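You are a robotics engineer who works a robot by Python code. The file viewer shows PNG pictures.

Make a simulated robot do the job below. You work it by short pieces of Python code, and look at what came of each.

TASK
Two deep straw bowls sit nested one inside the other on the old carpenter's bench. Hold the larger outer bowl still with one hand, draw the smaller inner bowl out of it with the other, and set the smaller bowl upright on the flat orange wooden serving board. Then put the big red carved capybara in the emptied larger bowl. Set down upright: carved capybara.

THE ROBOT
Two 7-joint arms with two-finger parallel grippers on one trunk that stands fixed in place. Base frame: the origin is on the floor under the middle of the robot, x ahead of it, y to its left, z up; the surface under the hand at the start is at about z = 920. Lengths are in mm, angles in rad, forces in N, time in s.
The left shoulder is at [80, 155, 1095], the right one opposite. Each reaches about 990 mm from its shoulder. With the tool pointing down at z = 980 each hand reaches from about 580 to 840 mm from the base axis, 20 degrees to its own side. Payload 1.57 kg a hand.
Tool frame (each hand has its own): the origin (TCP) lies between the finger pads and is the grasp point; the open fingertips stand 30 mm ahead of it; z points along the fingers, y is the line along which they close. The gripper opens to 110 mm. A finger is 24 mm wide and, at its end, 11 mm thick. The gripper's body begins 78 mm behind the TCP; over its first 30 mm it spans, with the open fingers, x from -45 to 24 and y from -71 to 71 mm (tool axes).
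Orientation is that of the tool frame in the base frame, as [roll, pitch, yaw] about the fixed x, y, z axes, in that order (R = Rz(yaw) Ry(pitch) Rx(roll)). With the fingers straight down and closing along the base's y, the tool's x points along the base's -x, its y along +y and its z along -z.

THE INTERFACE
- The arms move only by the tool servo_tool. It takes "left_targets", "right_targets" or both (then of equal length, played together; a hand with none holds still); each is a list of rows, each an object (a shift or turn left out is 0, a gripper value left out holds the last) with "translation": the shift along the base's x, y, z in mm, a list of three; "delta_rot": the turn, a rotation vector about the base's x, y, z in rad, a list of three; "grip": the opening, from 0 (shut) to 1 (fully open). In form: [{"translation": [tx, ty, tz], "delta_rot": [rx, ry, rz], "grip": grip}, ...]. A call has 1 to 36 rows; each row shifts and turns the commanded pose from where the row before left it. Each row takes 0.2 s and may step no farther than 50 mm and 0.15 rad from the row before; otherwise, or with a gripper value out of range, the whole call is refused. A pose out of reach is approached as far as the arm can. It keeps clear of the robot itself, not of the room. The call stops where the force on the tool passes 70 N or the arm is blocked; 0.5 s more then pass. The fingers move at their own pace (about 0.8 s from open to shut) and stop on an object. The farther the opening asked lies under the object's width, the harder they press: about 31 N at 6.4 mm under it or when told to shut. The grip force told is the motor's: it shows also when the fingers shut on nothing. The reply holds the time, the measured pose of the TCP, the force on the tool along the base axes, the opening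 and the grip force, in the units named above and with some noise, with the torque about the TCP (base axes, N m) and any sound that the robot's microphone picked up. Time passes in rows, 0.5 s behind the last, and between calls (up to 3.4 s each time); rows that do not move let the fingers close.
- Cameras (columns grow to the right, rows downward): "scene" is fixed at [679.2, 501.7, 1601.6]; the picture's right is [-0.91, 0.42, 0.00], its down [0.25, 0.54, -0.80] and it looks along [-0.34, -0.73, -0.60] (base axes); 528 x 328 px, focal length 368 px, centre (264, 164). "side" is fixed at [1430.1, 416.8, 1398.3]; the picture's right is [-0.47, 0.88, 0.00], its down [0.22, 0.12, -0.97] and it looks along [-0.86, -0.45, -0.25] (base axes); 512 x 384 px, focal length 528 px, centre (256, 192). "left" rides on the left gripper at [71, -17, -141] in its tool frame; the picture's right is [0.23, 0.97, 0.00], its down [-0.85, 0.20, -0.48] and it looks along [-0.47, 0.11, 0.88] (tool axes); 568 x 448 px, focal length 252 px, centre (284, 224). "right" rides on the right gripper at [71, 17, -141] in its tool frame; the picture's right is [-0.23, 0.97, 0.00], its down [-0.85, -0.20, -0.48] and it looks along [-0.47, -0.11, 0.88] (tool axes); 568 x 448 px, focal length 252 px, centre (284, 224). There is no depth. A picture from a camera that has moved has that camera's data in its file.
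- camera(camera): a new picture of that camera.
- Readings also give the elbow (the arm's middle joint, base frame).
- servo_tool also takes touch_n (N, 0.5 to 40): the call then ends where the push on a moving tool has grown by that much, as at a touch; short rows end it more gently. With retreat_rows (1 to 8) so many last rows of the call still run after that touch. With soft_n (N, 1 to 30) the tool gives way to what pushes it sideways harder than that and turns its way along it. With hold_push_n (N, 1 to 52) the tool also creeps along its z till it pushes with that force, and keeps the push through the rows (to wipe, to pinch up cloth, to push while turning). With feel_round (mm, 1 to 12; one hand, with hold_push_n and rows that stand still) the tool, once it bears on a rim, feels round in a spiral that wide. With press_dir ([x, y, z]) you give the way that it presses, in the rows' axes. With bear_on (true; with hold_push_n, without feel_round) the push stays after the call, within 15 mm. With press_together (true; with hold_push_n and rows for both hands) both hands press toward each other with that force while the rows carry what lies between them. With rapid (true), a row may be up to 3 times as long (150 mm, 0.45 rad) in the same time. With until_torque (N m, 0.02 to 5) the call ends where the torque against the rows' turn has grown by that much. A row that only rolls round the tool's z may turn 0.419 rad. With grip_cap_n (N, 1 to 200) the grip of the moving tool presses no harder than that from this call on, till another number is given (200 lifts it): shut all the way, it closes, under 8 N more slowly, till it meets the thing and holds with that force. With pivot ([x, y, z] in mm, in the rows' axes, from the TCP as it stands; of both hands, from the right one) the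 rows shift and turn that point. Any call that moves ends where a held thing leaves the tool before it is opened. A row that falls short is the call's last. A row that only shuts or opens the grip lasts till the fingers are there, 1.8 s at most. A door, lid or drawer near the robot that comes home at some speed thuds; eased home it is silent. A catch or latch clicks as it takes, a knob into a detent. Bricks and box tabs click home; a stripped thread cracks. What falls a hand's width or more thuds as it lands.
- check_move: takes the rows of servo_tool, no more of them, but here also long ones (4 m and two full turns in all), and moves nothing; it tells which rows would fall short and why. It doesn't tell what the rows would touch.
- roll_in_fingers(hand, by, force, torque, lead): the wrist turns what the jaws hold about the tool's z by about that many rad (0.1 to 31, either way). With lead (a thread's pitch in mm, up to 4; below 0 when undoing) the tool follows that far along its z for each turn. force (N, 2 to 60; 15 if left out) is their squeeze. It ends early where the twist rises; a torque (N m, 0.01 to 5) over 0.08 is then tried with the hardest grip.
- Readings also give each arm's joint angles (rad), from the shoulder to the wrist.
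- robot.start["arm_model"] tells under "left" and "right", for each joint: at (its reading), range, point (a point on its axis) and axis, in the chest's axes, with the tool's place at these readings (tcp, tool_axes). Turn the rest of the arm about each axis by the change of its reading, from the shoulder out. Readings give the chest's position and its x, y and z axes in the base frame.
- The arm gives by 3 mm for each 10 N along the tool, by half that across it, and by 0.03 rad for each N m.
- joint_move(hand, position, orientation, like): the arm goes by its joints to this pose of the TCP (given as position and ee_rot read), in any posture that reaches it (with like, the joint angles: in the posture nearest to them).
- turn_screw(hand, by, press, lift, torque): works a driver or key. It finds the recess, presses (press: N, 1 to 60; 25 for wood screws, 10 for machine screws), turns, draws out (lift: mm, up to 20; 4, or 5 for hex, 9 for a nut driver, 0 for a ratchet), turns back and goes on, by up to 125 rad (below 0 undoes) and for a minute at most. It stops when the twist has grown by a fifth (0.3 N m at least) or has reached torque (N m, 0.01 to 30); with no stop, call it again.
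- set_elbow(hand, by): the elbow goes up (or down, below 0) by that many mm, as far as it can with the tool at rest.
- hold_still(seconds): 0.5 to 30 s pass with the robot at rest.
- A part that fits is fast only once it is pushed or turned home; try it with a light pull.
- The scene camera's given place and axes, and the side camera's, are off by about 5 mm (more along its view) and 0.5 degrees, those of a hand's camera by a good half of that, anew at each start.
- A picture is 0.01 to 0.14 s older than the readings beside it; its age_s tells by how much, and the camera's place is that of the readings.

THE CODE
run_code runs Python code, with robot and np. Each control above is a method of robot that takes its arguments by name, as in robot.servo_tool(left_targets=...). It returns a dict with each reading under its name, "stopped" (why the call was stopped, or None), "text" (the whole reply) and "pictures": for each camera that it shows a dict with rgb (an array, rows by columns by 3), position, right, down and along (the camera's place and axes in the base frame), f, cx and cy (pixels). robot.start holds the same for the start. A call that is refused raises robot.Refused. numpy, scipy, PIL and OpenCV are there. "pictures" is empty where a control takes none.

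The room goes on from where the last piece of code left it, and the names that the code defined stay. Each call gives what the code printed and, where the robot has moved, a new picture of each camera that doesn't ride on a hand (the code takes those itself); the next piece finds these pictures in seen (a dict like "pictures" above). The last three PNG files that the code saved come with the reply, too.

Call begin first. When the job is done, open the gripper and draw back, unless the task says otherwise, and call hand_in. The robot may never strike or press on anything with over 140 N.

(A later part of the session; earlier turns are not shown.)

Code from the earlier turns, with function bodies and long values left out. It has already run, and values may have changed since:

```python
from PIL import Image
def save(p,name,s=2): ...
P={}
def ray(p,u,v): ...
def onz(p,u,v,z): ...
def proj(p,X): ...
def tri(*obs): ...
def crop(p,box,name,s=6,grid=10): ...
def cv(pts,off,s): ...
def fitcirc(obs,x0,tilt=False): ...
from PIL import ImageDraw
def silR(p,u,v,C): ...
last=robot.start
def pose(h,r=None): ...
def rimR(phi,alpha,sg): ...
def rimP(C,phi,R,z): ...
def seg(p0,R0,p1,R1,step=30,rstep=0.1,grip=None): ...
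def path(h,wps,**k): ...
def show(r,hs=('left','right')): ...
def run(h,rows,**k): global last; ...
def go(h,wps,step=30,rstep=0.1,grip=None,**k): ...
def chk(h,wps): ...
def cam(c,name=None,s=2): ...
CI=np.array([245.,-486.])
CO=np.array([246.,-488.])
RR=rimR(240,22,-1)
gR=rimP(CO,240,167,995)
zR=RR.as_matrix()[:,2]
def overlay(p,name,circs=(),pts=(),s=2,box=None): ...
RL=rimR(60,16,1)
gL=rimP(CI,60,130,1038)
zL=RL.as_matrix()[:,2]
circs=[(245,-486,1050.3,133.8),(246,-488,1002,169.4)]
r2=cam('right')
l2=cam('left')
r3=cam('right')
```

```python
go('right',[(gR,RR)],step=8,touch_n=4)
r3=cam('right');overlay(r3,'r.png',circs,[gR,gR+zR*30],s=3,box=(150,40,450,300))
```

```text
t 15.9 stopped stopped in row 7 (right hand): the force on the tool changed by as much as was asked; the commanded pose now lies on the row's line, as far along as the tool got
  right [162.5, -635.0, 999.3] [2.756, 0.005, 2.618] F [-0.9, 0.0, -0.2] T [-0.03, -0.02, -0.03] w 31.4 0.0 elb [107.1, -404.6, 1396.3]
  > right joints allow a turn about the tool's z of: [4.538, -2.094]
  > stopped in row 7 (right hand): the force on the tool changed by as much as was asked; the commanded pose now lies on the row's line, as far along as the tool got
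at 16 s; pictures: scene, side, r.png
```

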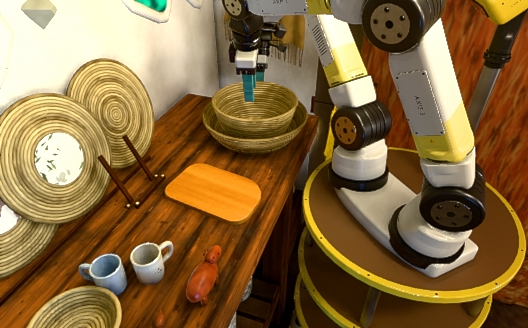

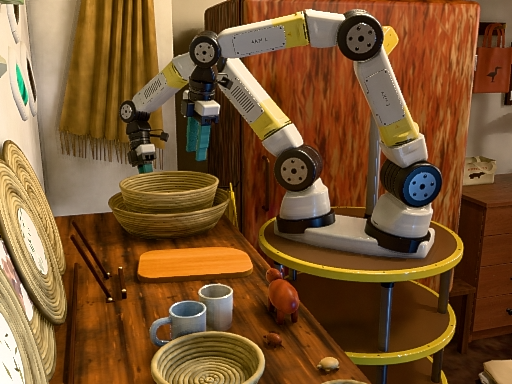

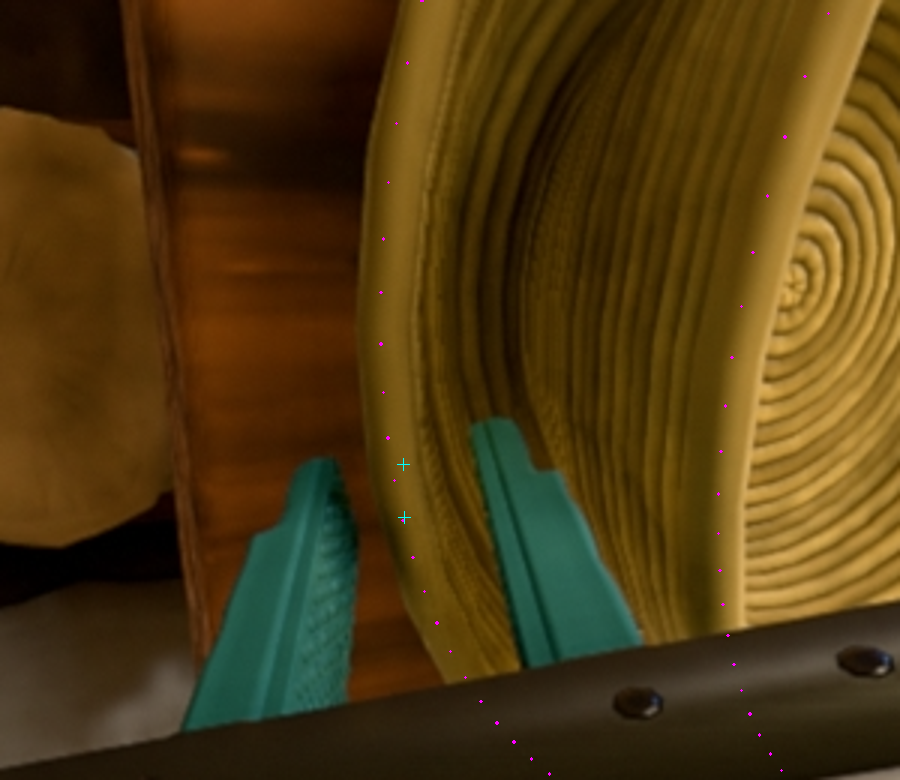

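```python
last=robot.hold_still(seconds=1);show(last)
sd=cam('side');l3=cam('left')
a=np.concatenate([P['side']['rgb'][130:250,95:245],sd['rgb'][130:250,95:245]],1)
Image.fromarray(a).resize((a.shape[1]*5,a.shape[0]*5),Image.BICUBIC).save('a.png')
a=np.concatenate([l2['rgb'][0:260,50:350],l3['rgb'][0:260,50:350]],1)
Image.fromarray(a).resize((a.shape[1]*2,a.shape[0]*2),Image.BICUBIC).save('b.png')
```

```text
t 16.9 stopped None
  left [329.0, -334.7, 1182.3] [-2.865, -0.004, 2.618] F [0.3, -0.2, 0.6] T [0.02, -0.02, 0.0] w 44.3 0.1 elb [214.6, 42.7, 1447.3]
  right [162.6, -635.0, 999.3] [2.756, 0.005, 2.618] F [-0.5, 0.3, -1.0] T [-0.02, 0.0, 0.01] w 31.4 0.0 elb [107.1, -404.6, 1396.3]
at 17 s; pictures: scene, side, a.png, b.png
```

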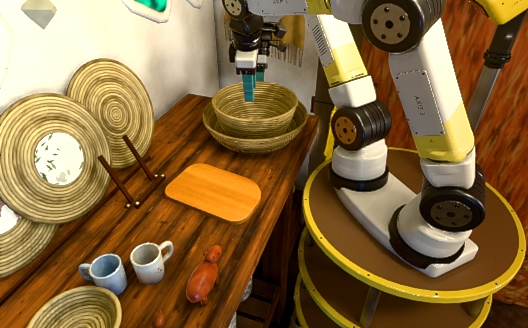

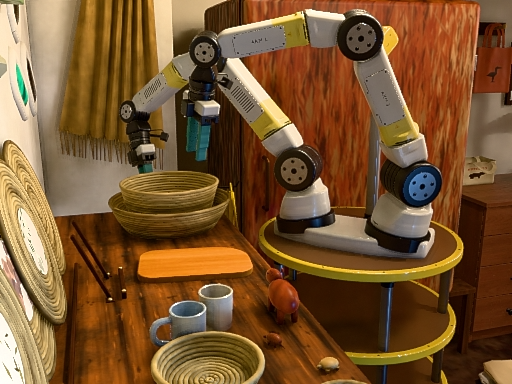

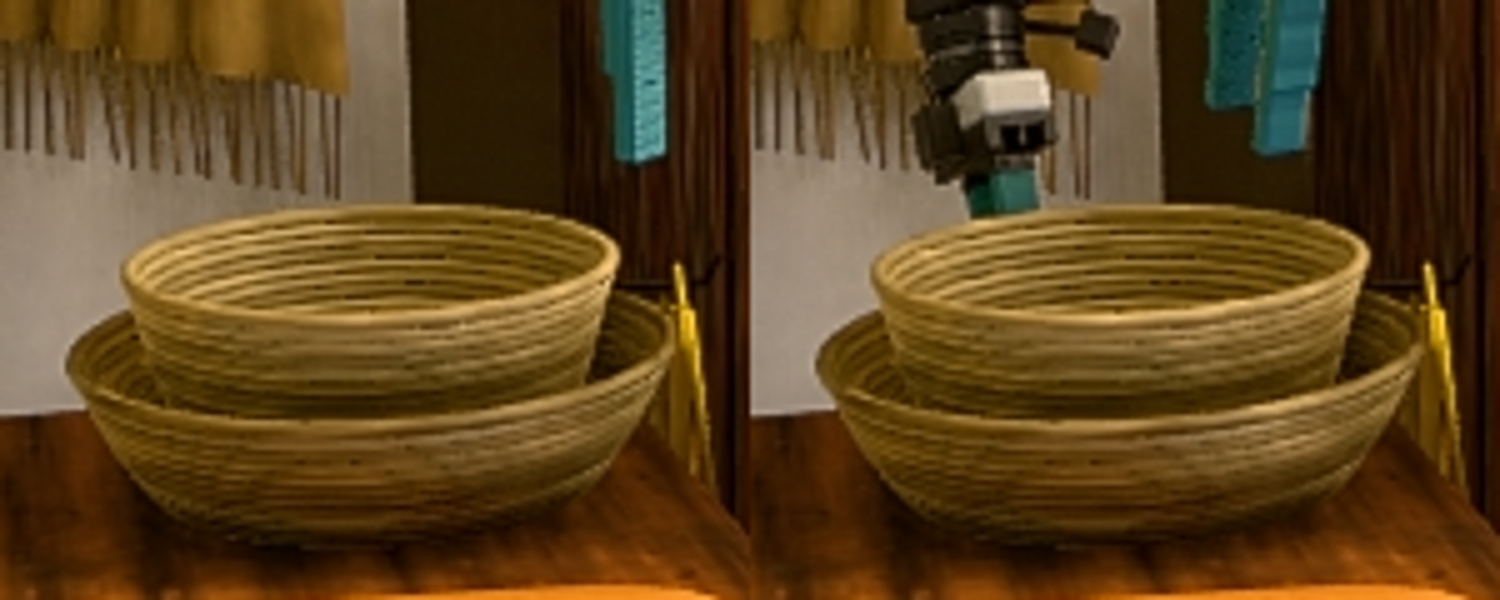

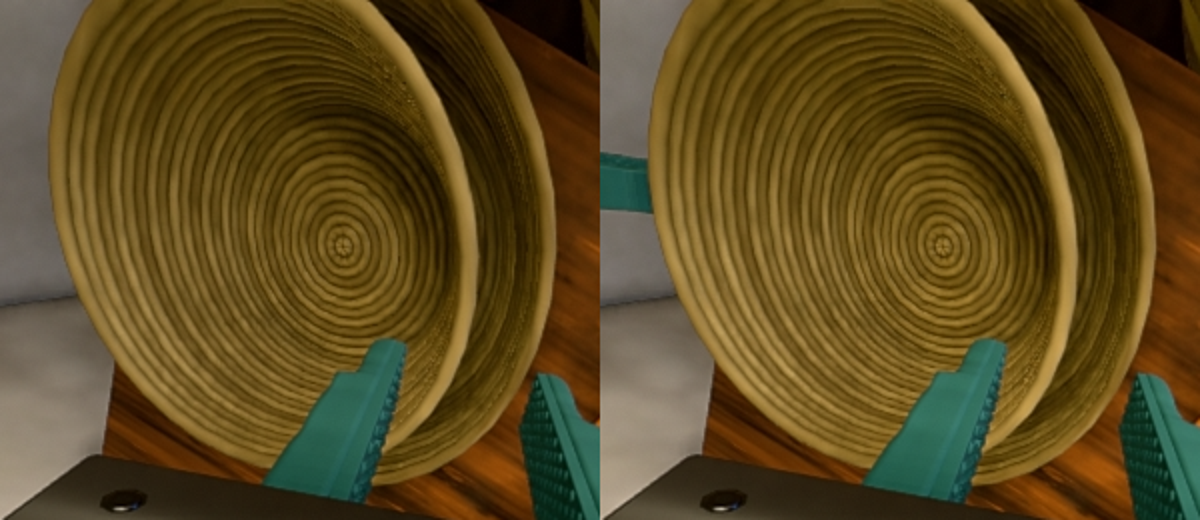

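```python
run('right',[{'grip':0.0},{},{},{}],grip_cap_n=15)
r4=cam('right');overlay(r4,'r.png',circs,[],s=3,box=(150,40,450,300))
sd=cam('side');l3=cam('left')
a=np.concatenate([P['side']['rgb'][130:250,95:245],sd['rgb'][130:250,95:245]],1)
Image.fromarray(a).resize((a.shape[1]*5,a.shape[0]*5),Image.BICUBIC).save('a.png')
```

```text
t 18.6 stopped None
  right [162.9, -634.5, 999.7] [2.746, 0.007, 2.624] F [3.2, 0.0, 1.8] T [0.32, -0.25, 0.09] w 20.5 14.8 elb [108.3, -405.8, 1398.4]
  > right joints allow a turn about the tool's z of: [4.538, -2.094]
at 19 s; pictures: scene, side, r.png, a.png
```

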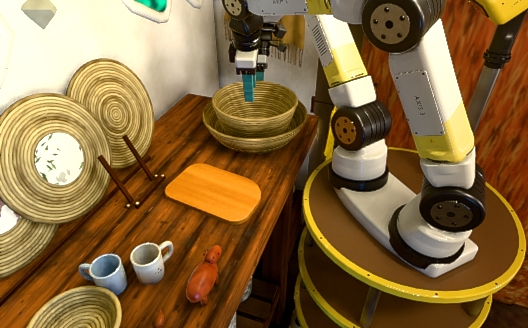

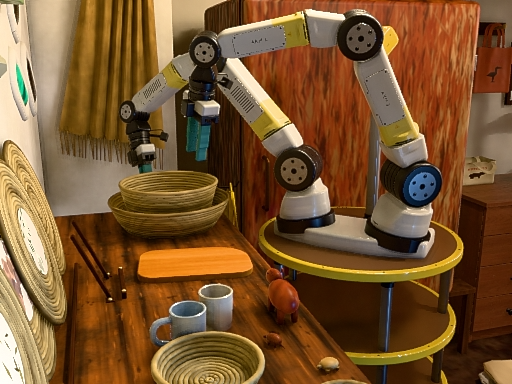

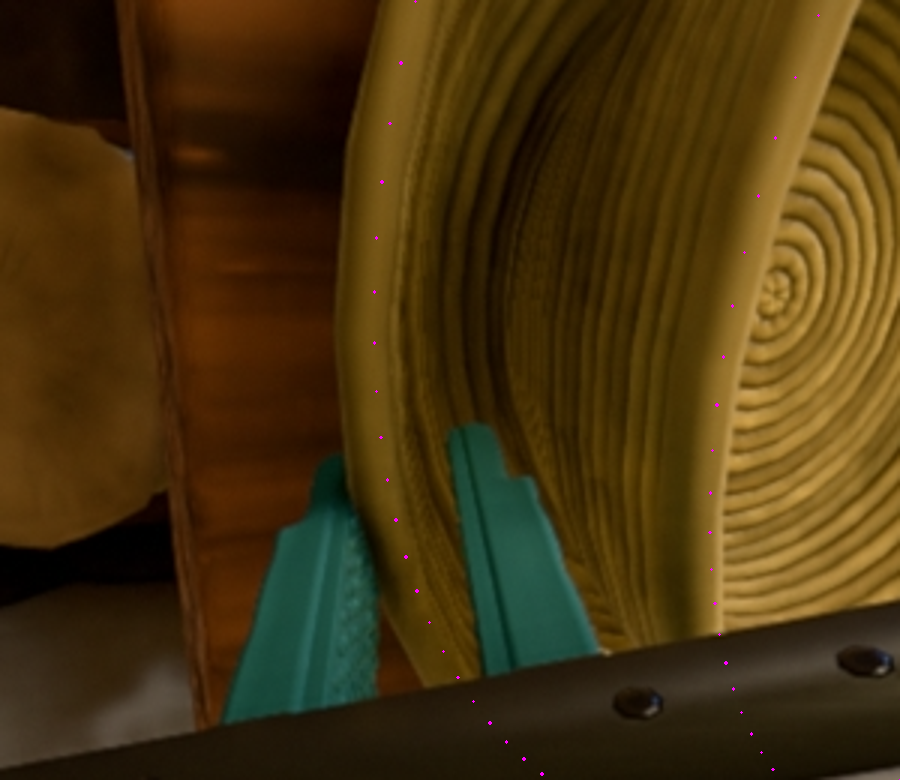

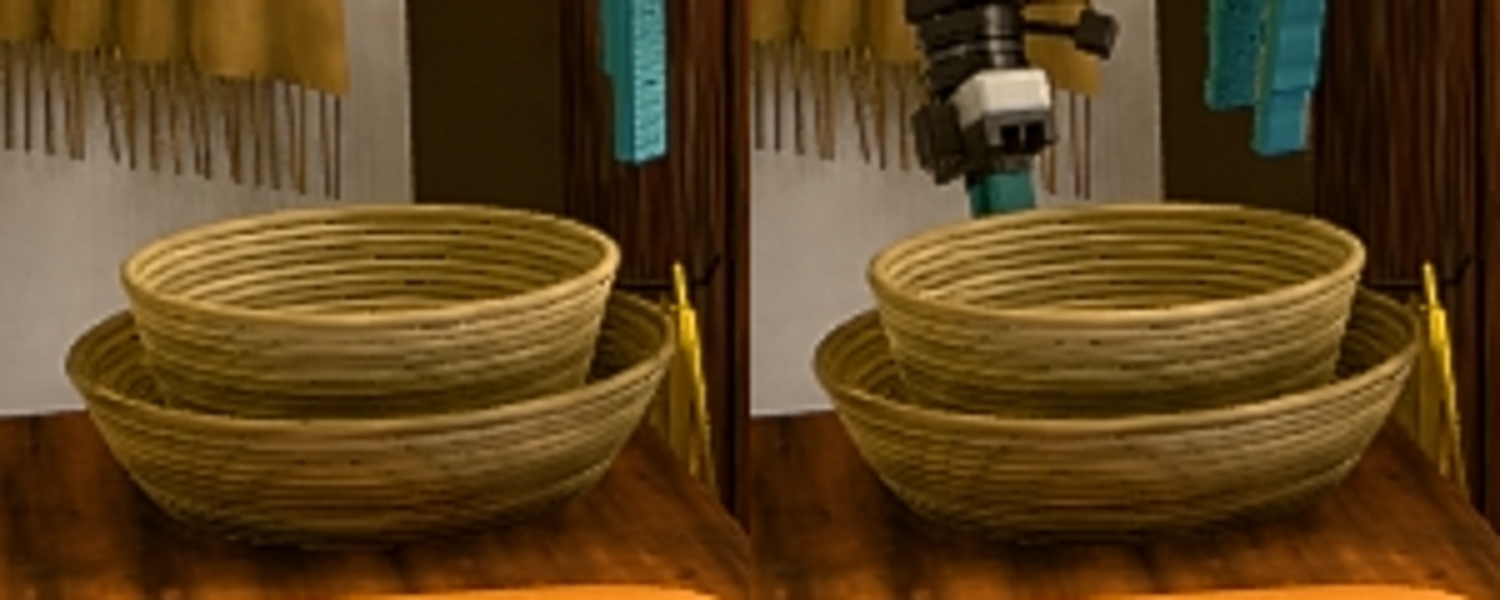

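```python
tR=np.array([-np.sin(np.radians(240)),np.cos(np.radians(240)),0])
print((rimR(240,29,-1)*RR.inv()).as_rotvec(),tR)
w=(rimR(240,29,-1)*RR.inv()).as_rotvec()
run('right',[{'delta_rot':(w/7).tolist()} for _ in range(7)]+[{},{},{}])
r4=cam('right');overlay(r4,'r.png',circs,[],s=3,box=(150,40,450,300))
sd=cam('side');l3=cam('left')
a=np.concatenate([P['side']['rgb'][130:250,95:245],sd['rgb'][130:250,95:245]],1)
Image.fromarray(a).resize((a.shape[1]*5,a.shape[0]*5),Image.BICUBIC).save('a.png')
overlay(l3,'l.png',circs,[gL])
```

```text
[ 0.106 -0.061  0.   ] [ 0.866 -0.5    0.   ]
t 21.3 stopped None
  right [162.6, -635.1, 998.9] [2.653, 0.001, 2.623] F [-2.1, 0.5, -0.4] T [-0.52, 0.32, 0.03] w 19.5 14.8 elb [107.3, -421.6, 1379.7]
  > right joints allow a turn about the tool's z of: [4.712, -2.443]
at 21 s; pictures: scene, side, r.png, a.png, l.png
```

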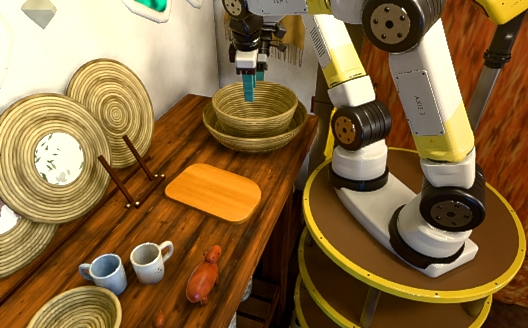

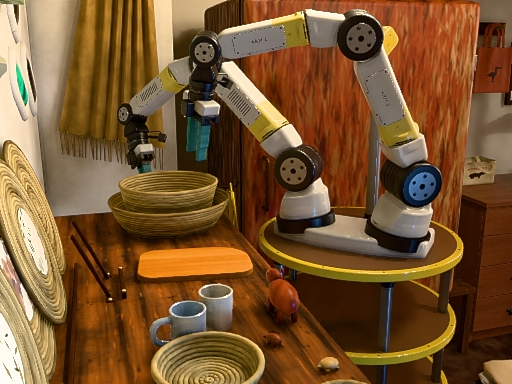

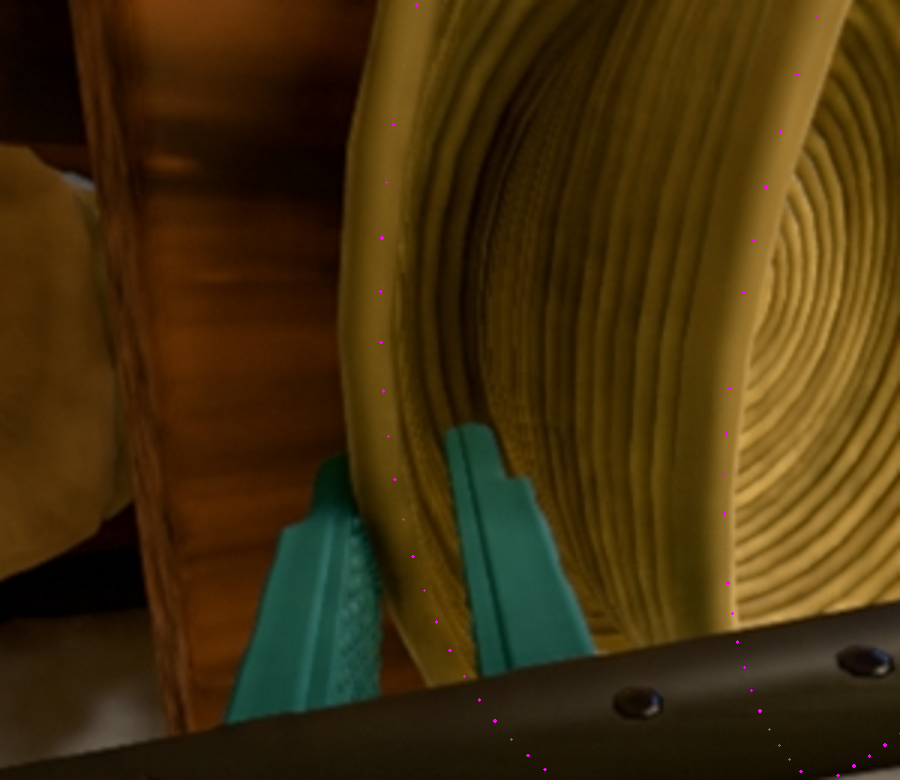

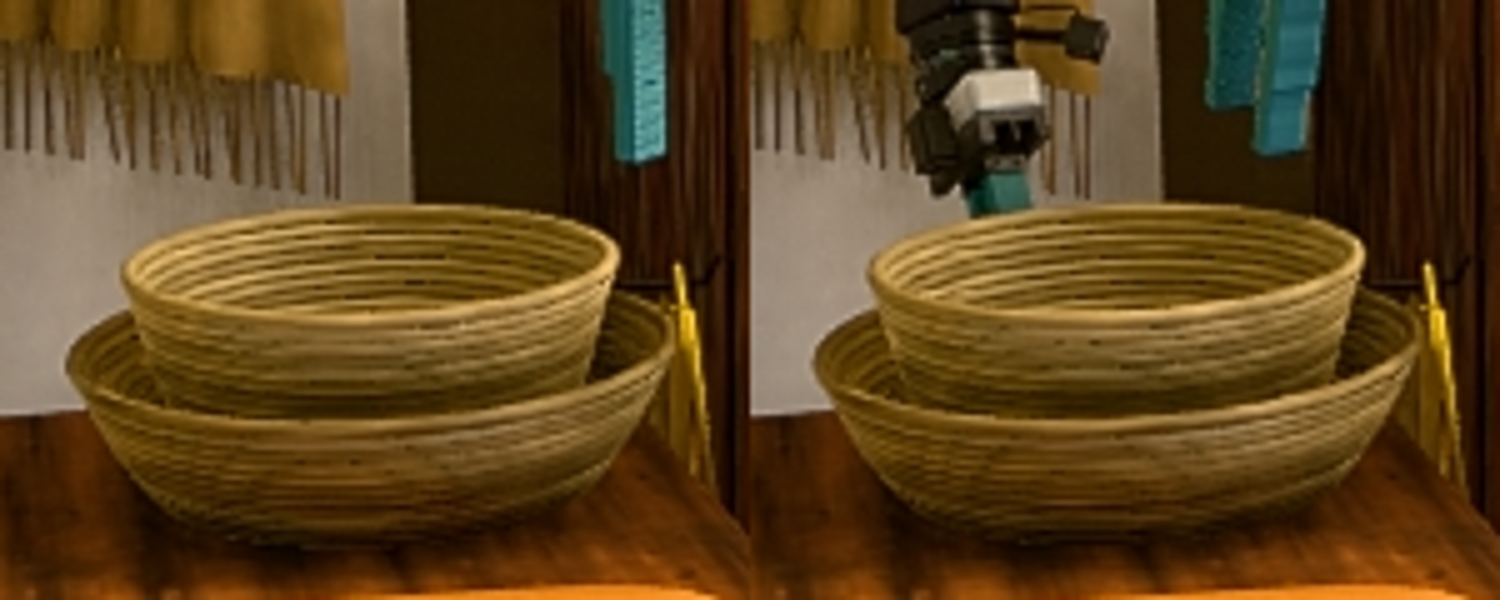

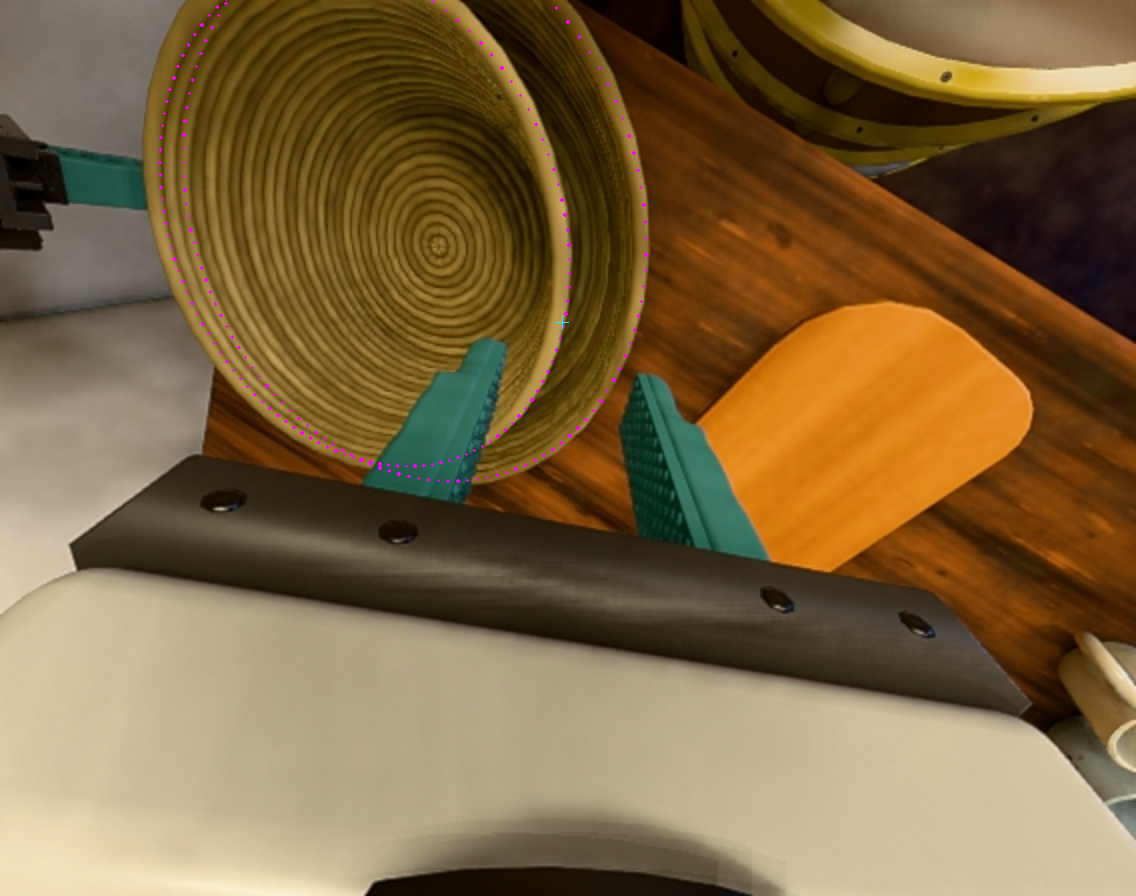

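```python
run('right',[{'delta_rot':(-w/7*0.85).tolist()} for _ in range(2)]+[{},{},{}])
CI=CI+3.5*np.array([np.cos(np.radians(240)),np.sin(np.radians(240))]);CO=CO+3.5*np.array([np.cos(np.radians(240)),np.sin(np.radians(240))])
circs=[(*CI,1050.3,133.8),(*CO,1002,169.4)]
RL=rimR(60,17,1);gL=rimP(CI,60,130,1042);zL=RL.as_matrix()[:,2]
go('left',[(gL-zL*60,RL)],step=15,grip=0.35)
l4=cam('left');overlay(l4,'l.png',circs,[gL,gL+zL*30],s=3,box=(120,40,420,300))
```

```text
t 22.9 stopped None
  right [162.3, -634.5, 999.6] [2.674, -0.001, 2.621] F [0.3, -0.7, -0.1] T [-0.11, 0.1, -0.04] w 18.8 13.3 elb [109.2, -420.0, 1385.6]
  > right joints allow a turn about the tool's z of: [4.712, -2.443]
t 24.4 stopped None
  left [316.1, -361.2, 1099.1] [-2.844, -0.002, 2.62] F [-0.3, 1.2, -0.3] T [0.01, -0.02, -0.02] w 38.3 0.0 elb [228.7, 17.3, 1430.2]
  > left joints allow a turn about the tool's z of: [4.363, -3.142]
at 24 s; pictures: scene, side, l.png
```

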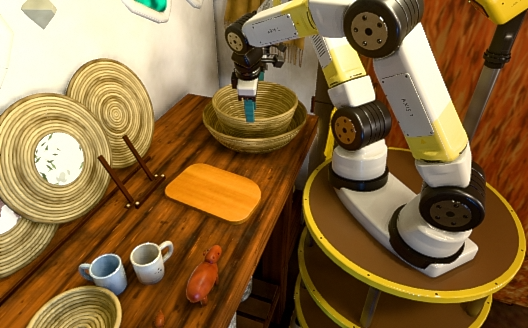

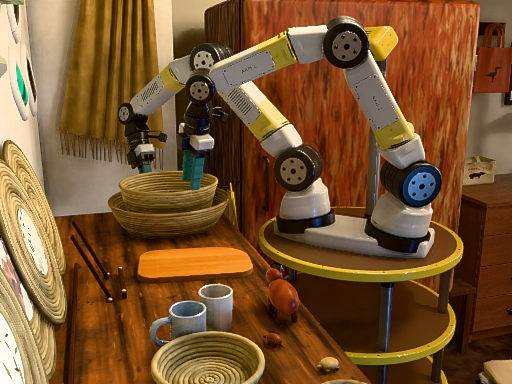

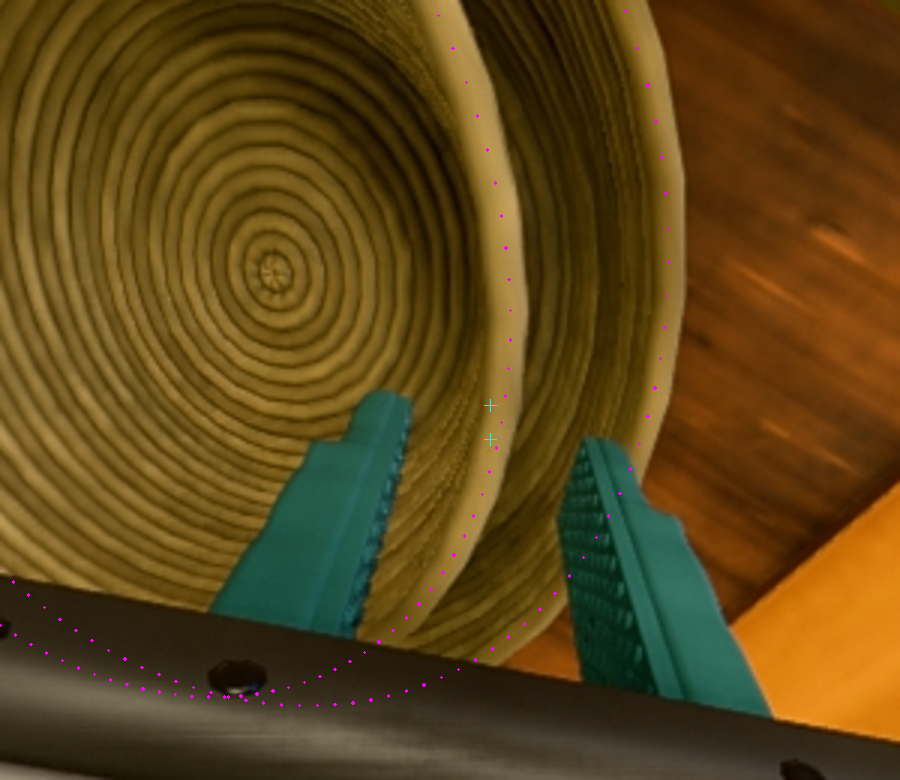

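```python
gL=rimP(CI,60,128.5,1042)
go('left',[(gL,RL)],step=8,touch_n=6)
l4=cam('left');overlay(l4,'l.png',circs,[gL,gL+zL*30],s=3,box=(120,40,420,300))
```

```text
t 27.3 stopped None
  left [309.3, -378.1, 1042.0] [-2.847, 0.004, 2.62] F [0.0, 0.0, -0.1] T [0.04, 0.01, 0.01] w 38.3 0.1 elb [237.2, -8.9, 1419.6]
  > left joints allow a turn about the tool's z of: [4.363, -3.142]
at 27 s; pictures: scene, side, l.png
```

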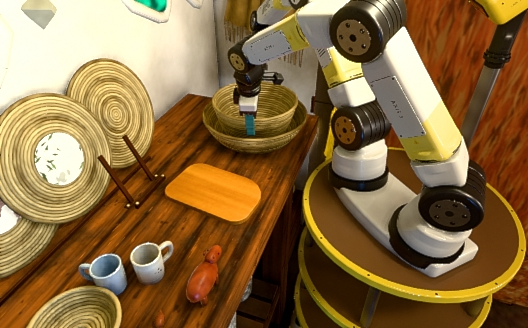

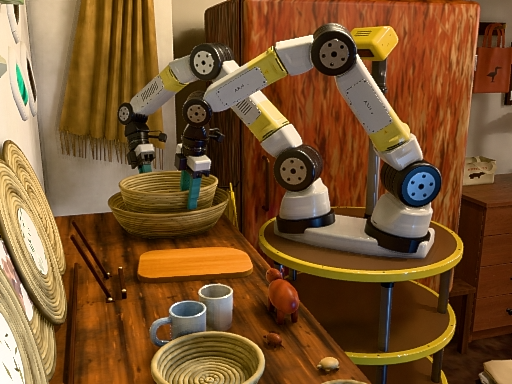

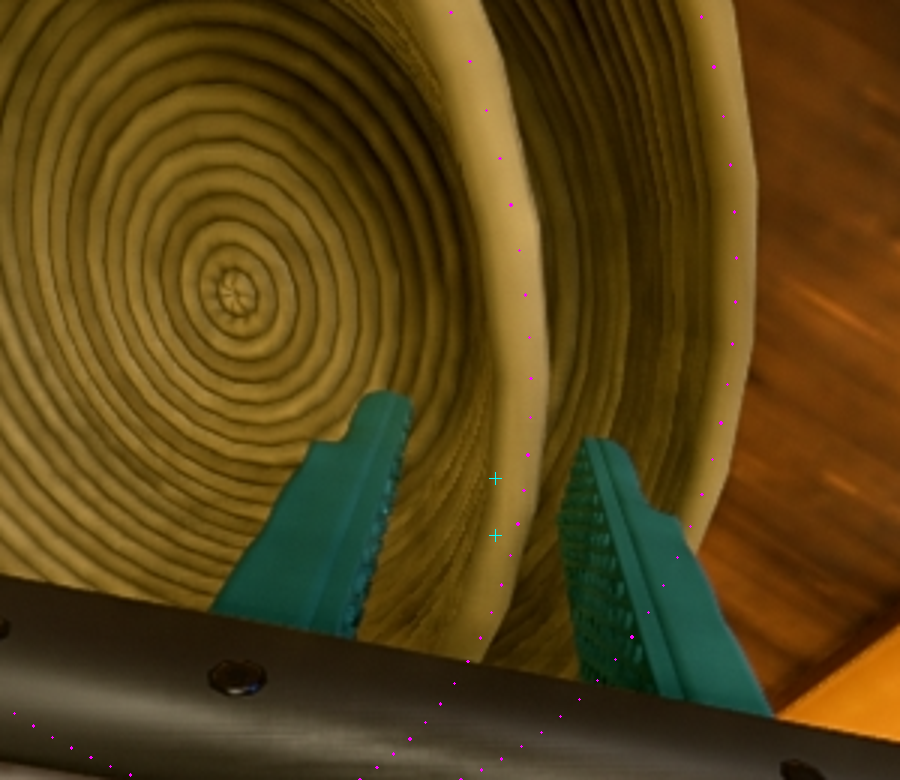

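```python
run('left',[{'grip':0.0},{},{},{}],grip_cap_n=12);show(last,('right',))
l5=cam('left');overlay(l5,'l.png',circs,[],s=3,box=(120,40,420,300))
```

```text
t 30.1 stopped None
  left [309.0, -378.9, 1043.7] [-2.851, 0.004, 2.619] F [2.0, 0.2, 2.9] T [0.01, -0.02, 0.04] w 7.3 26.0 elb [238.5, -12.4, 1414.1]
  > left joints allow a turn about the tool's z of: [4.363, -3.142]
t 30.1 stopped None
  right [162.2, -634.3, 999.6] [2.674, -0.001, 2.621] F [-0.8, 0.0, 0.1] T [-0.11, 0.02, -0.03] w 18.8 13.1 elb [109.2, -416.7, 1384.8]
  > left joints allow a turn about the tool's z of: [4.363, -3.142]
at 30 s; pictures: scene, side, l.png
```

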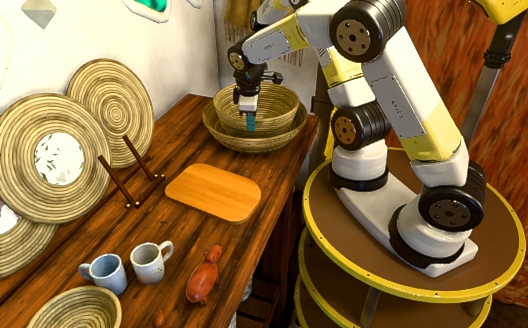

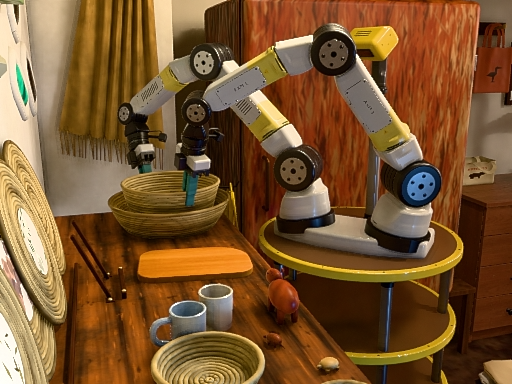

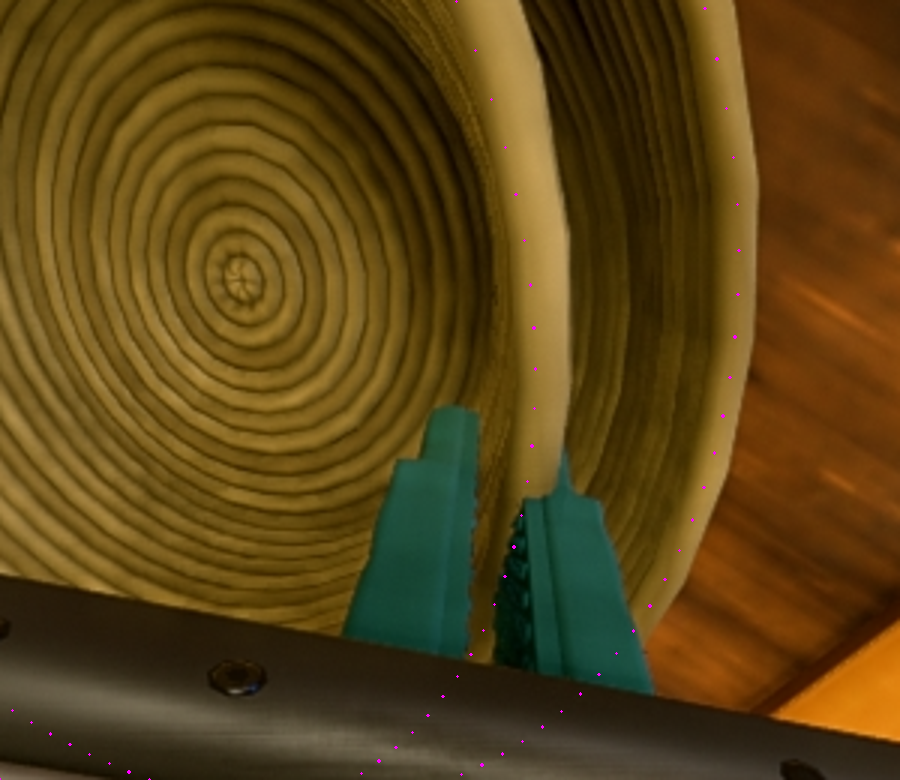

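```python
run('left',[{'grip':0.0},{},{},{}],grip_cap_n=30)
run('left',[{'translation':[0.4,0.7,3]} for _ in range(5)]+[{},{},{}]);show(last,('right',))
l6=cam('left');overlay(l6,'l.png',circs,[],s=3,box=(120,40,420,300))
sd=cam('side')
a=np.concatenate([P['side']['rgb'][130:250,95:245],sd['rgb'][130:250,95:245]],1)
Image.fromarray(a).resize((a.shape[1]*5,a.shape[0]*5),Image.BICUBIC).save('a.png')
r5=cam('right','r.png')
```

```text
t 31.0 stopped None
  left [308.8, -378.9, 1043.7] [-2.851, 0.004, 2.62] F [2.0, 0.4, 1.6] T [0.03, -0.06, 0.06] w 7.3 25.3 elb [236.7, -11.5, 1413.7]
  > left joints allow a turn about the tool's z of: [4.363, -3.142]
t 32.7 stopped None
  left [311.0, -375.0, 1057.3] [-2.846, 0.001, 2.616] F [0.9, -0.1, -2.7] T [0.27, -0.17, -0.03] w 7.3 25.6 elb [235.8, -0.6, 1420.3]
  > left joints allow a turn about the tool's z of: [4.363, -3.142]
t 32.7 stopped None
  right [162.3, -634.3, 999.6] [2.676, -0.001, 2.621] F [-0.2, -0.9, -0.3] T [-0.08, 0.05, 0.01] w 18.8 13.1 elb [109.2, -416.7, 1384.8]
  > left joints allow a turn about the tool's z of: [4.363, -3.142]
at 33 s; pictures: scene, side, l.png, a.png, r.png
```

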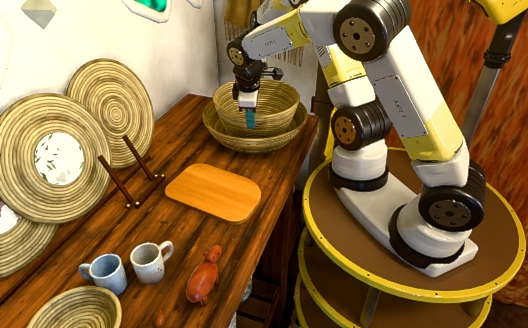

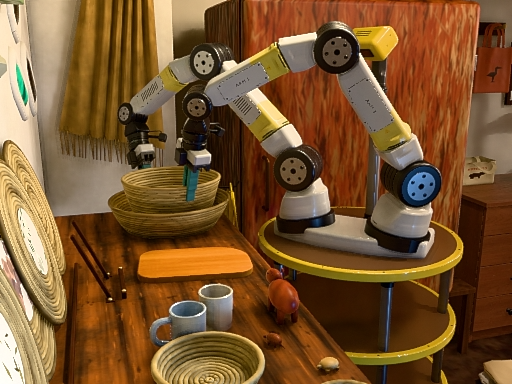

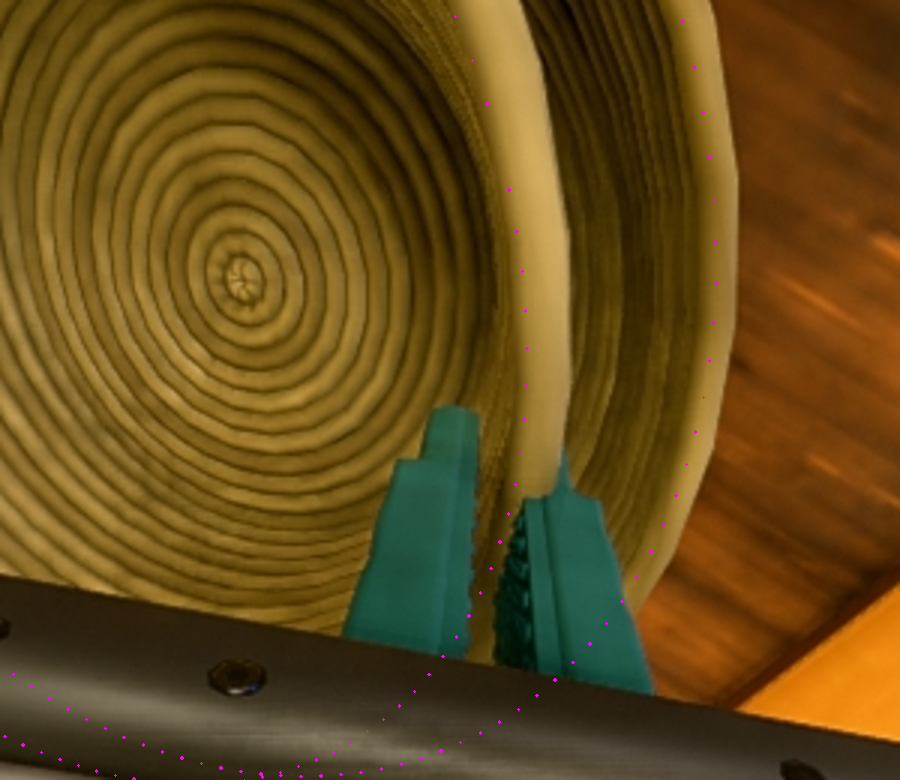

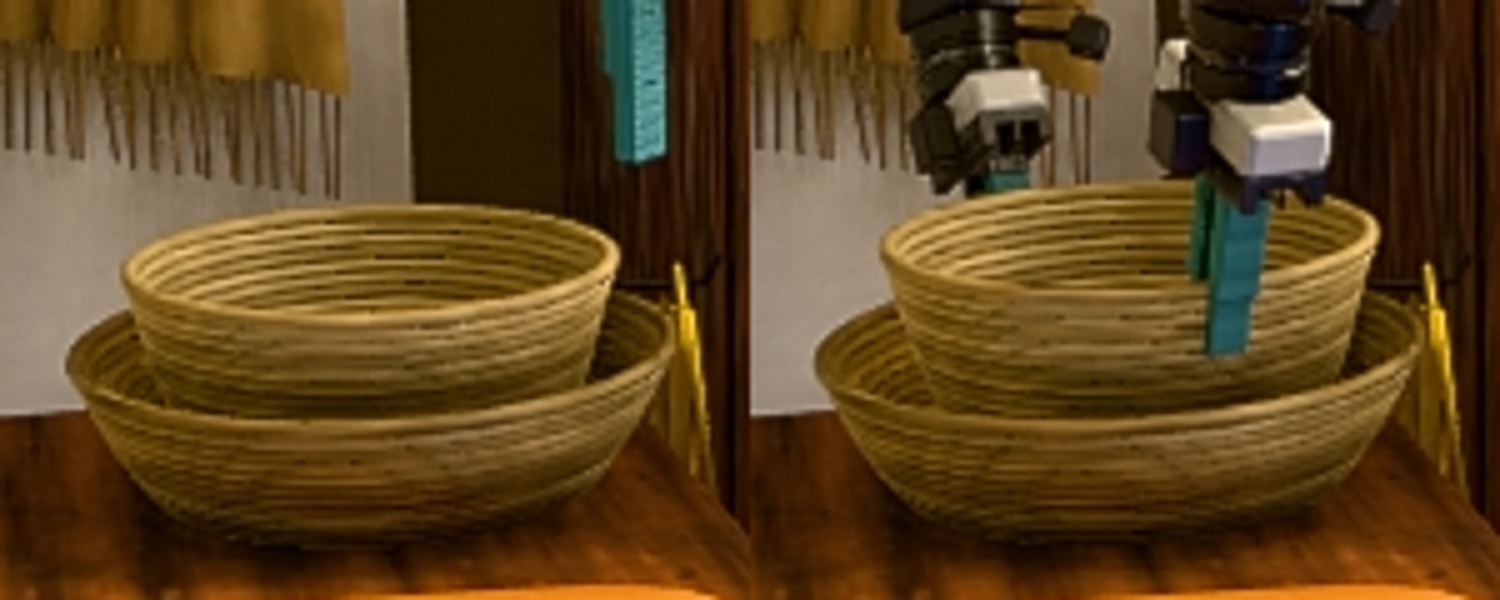

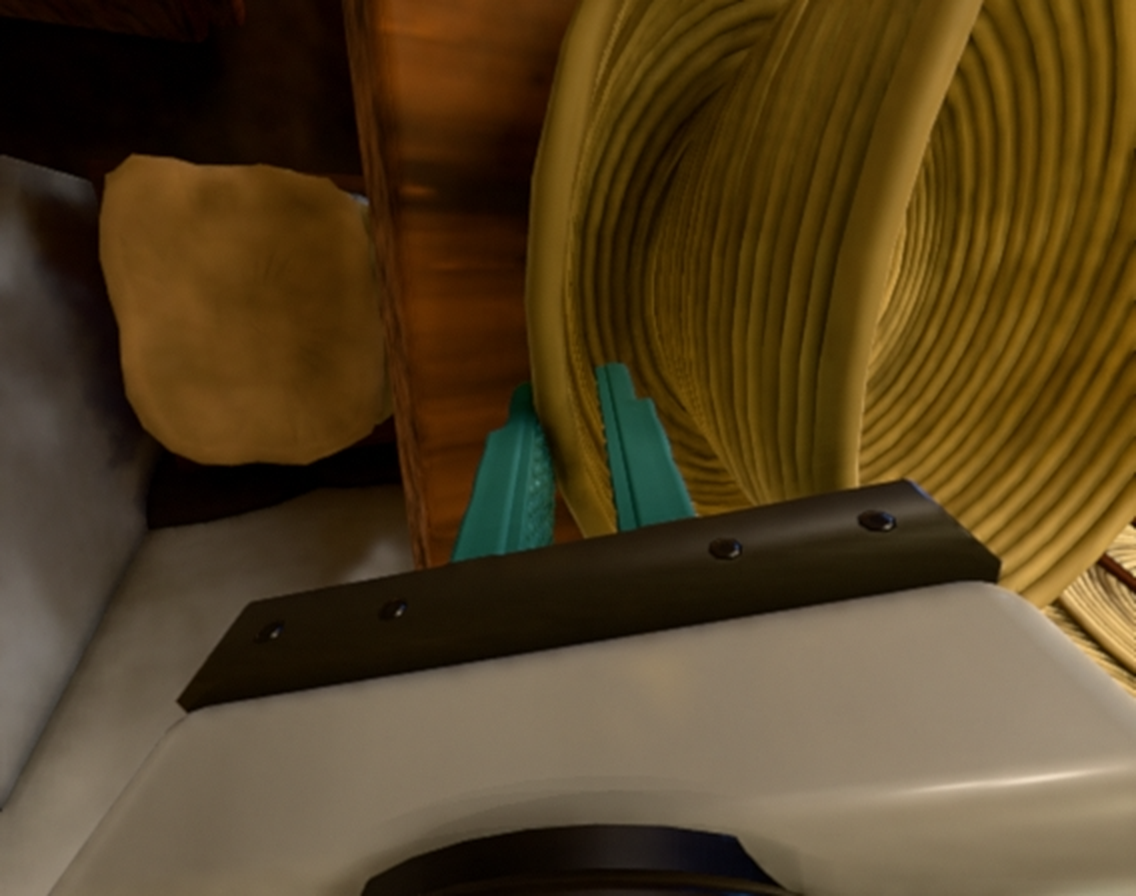

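```python
u60=np.array([0.5,0.866,0]);K=np.array([0,0,1.])
rows=[{'translation':(u60*2.6+K*5).tolist()} for _ in range(5)]+[{'translation':(u60*1.5+K*8).tolist()} for _ in range(10)]+[{},{}]
run('left',rows);show(last,('right',))
l7=cam('left','l.png');sd=cam('side');sc=cam('scene')
crop(sd,(80,100,280,300),'a.png',5);crop(sc,(150,30,330,240),'b.png',5)
```

```text
t 36.2 stopped None
  left [325.1, -351.0, 1162.6] [-2.848, 0.003, 2.616] F [0.3, 0.1, -2.3] T [0.24, -0.16, -0.01] w 7.3 25.3 elb [219.9, 33.0, 1441.9]
  > left joints allow a turn about the tool's z of: [4.363, -2.793]
t 36.2 stopped None
  right [162.3, -634.3, 999.6] [2.676, -0.001, 2.621] F [-0.1, -0.6, -0.7] T [-0.13, 0.08, 0.0] w 18.8 13.0 elb [109.2, -416.7, 1384.8]
  > left joints allow a turn about the tool's z of: [4.363, -2.793]
at 36 s; pictures: scene, side, l.png, a.png, b.png
```

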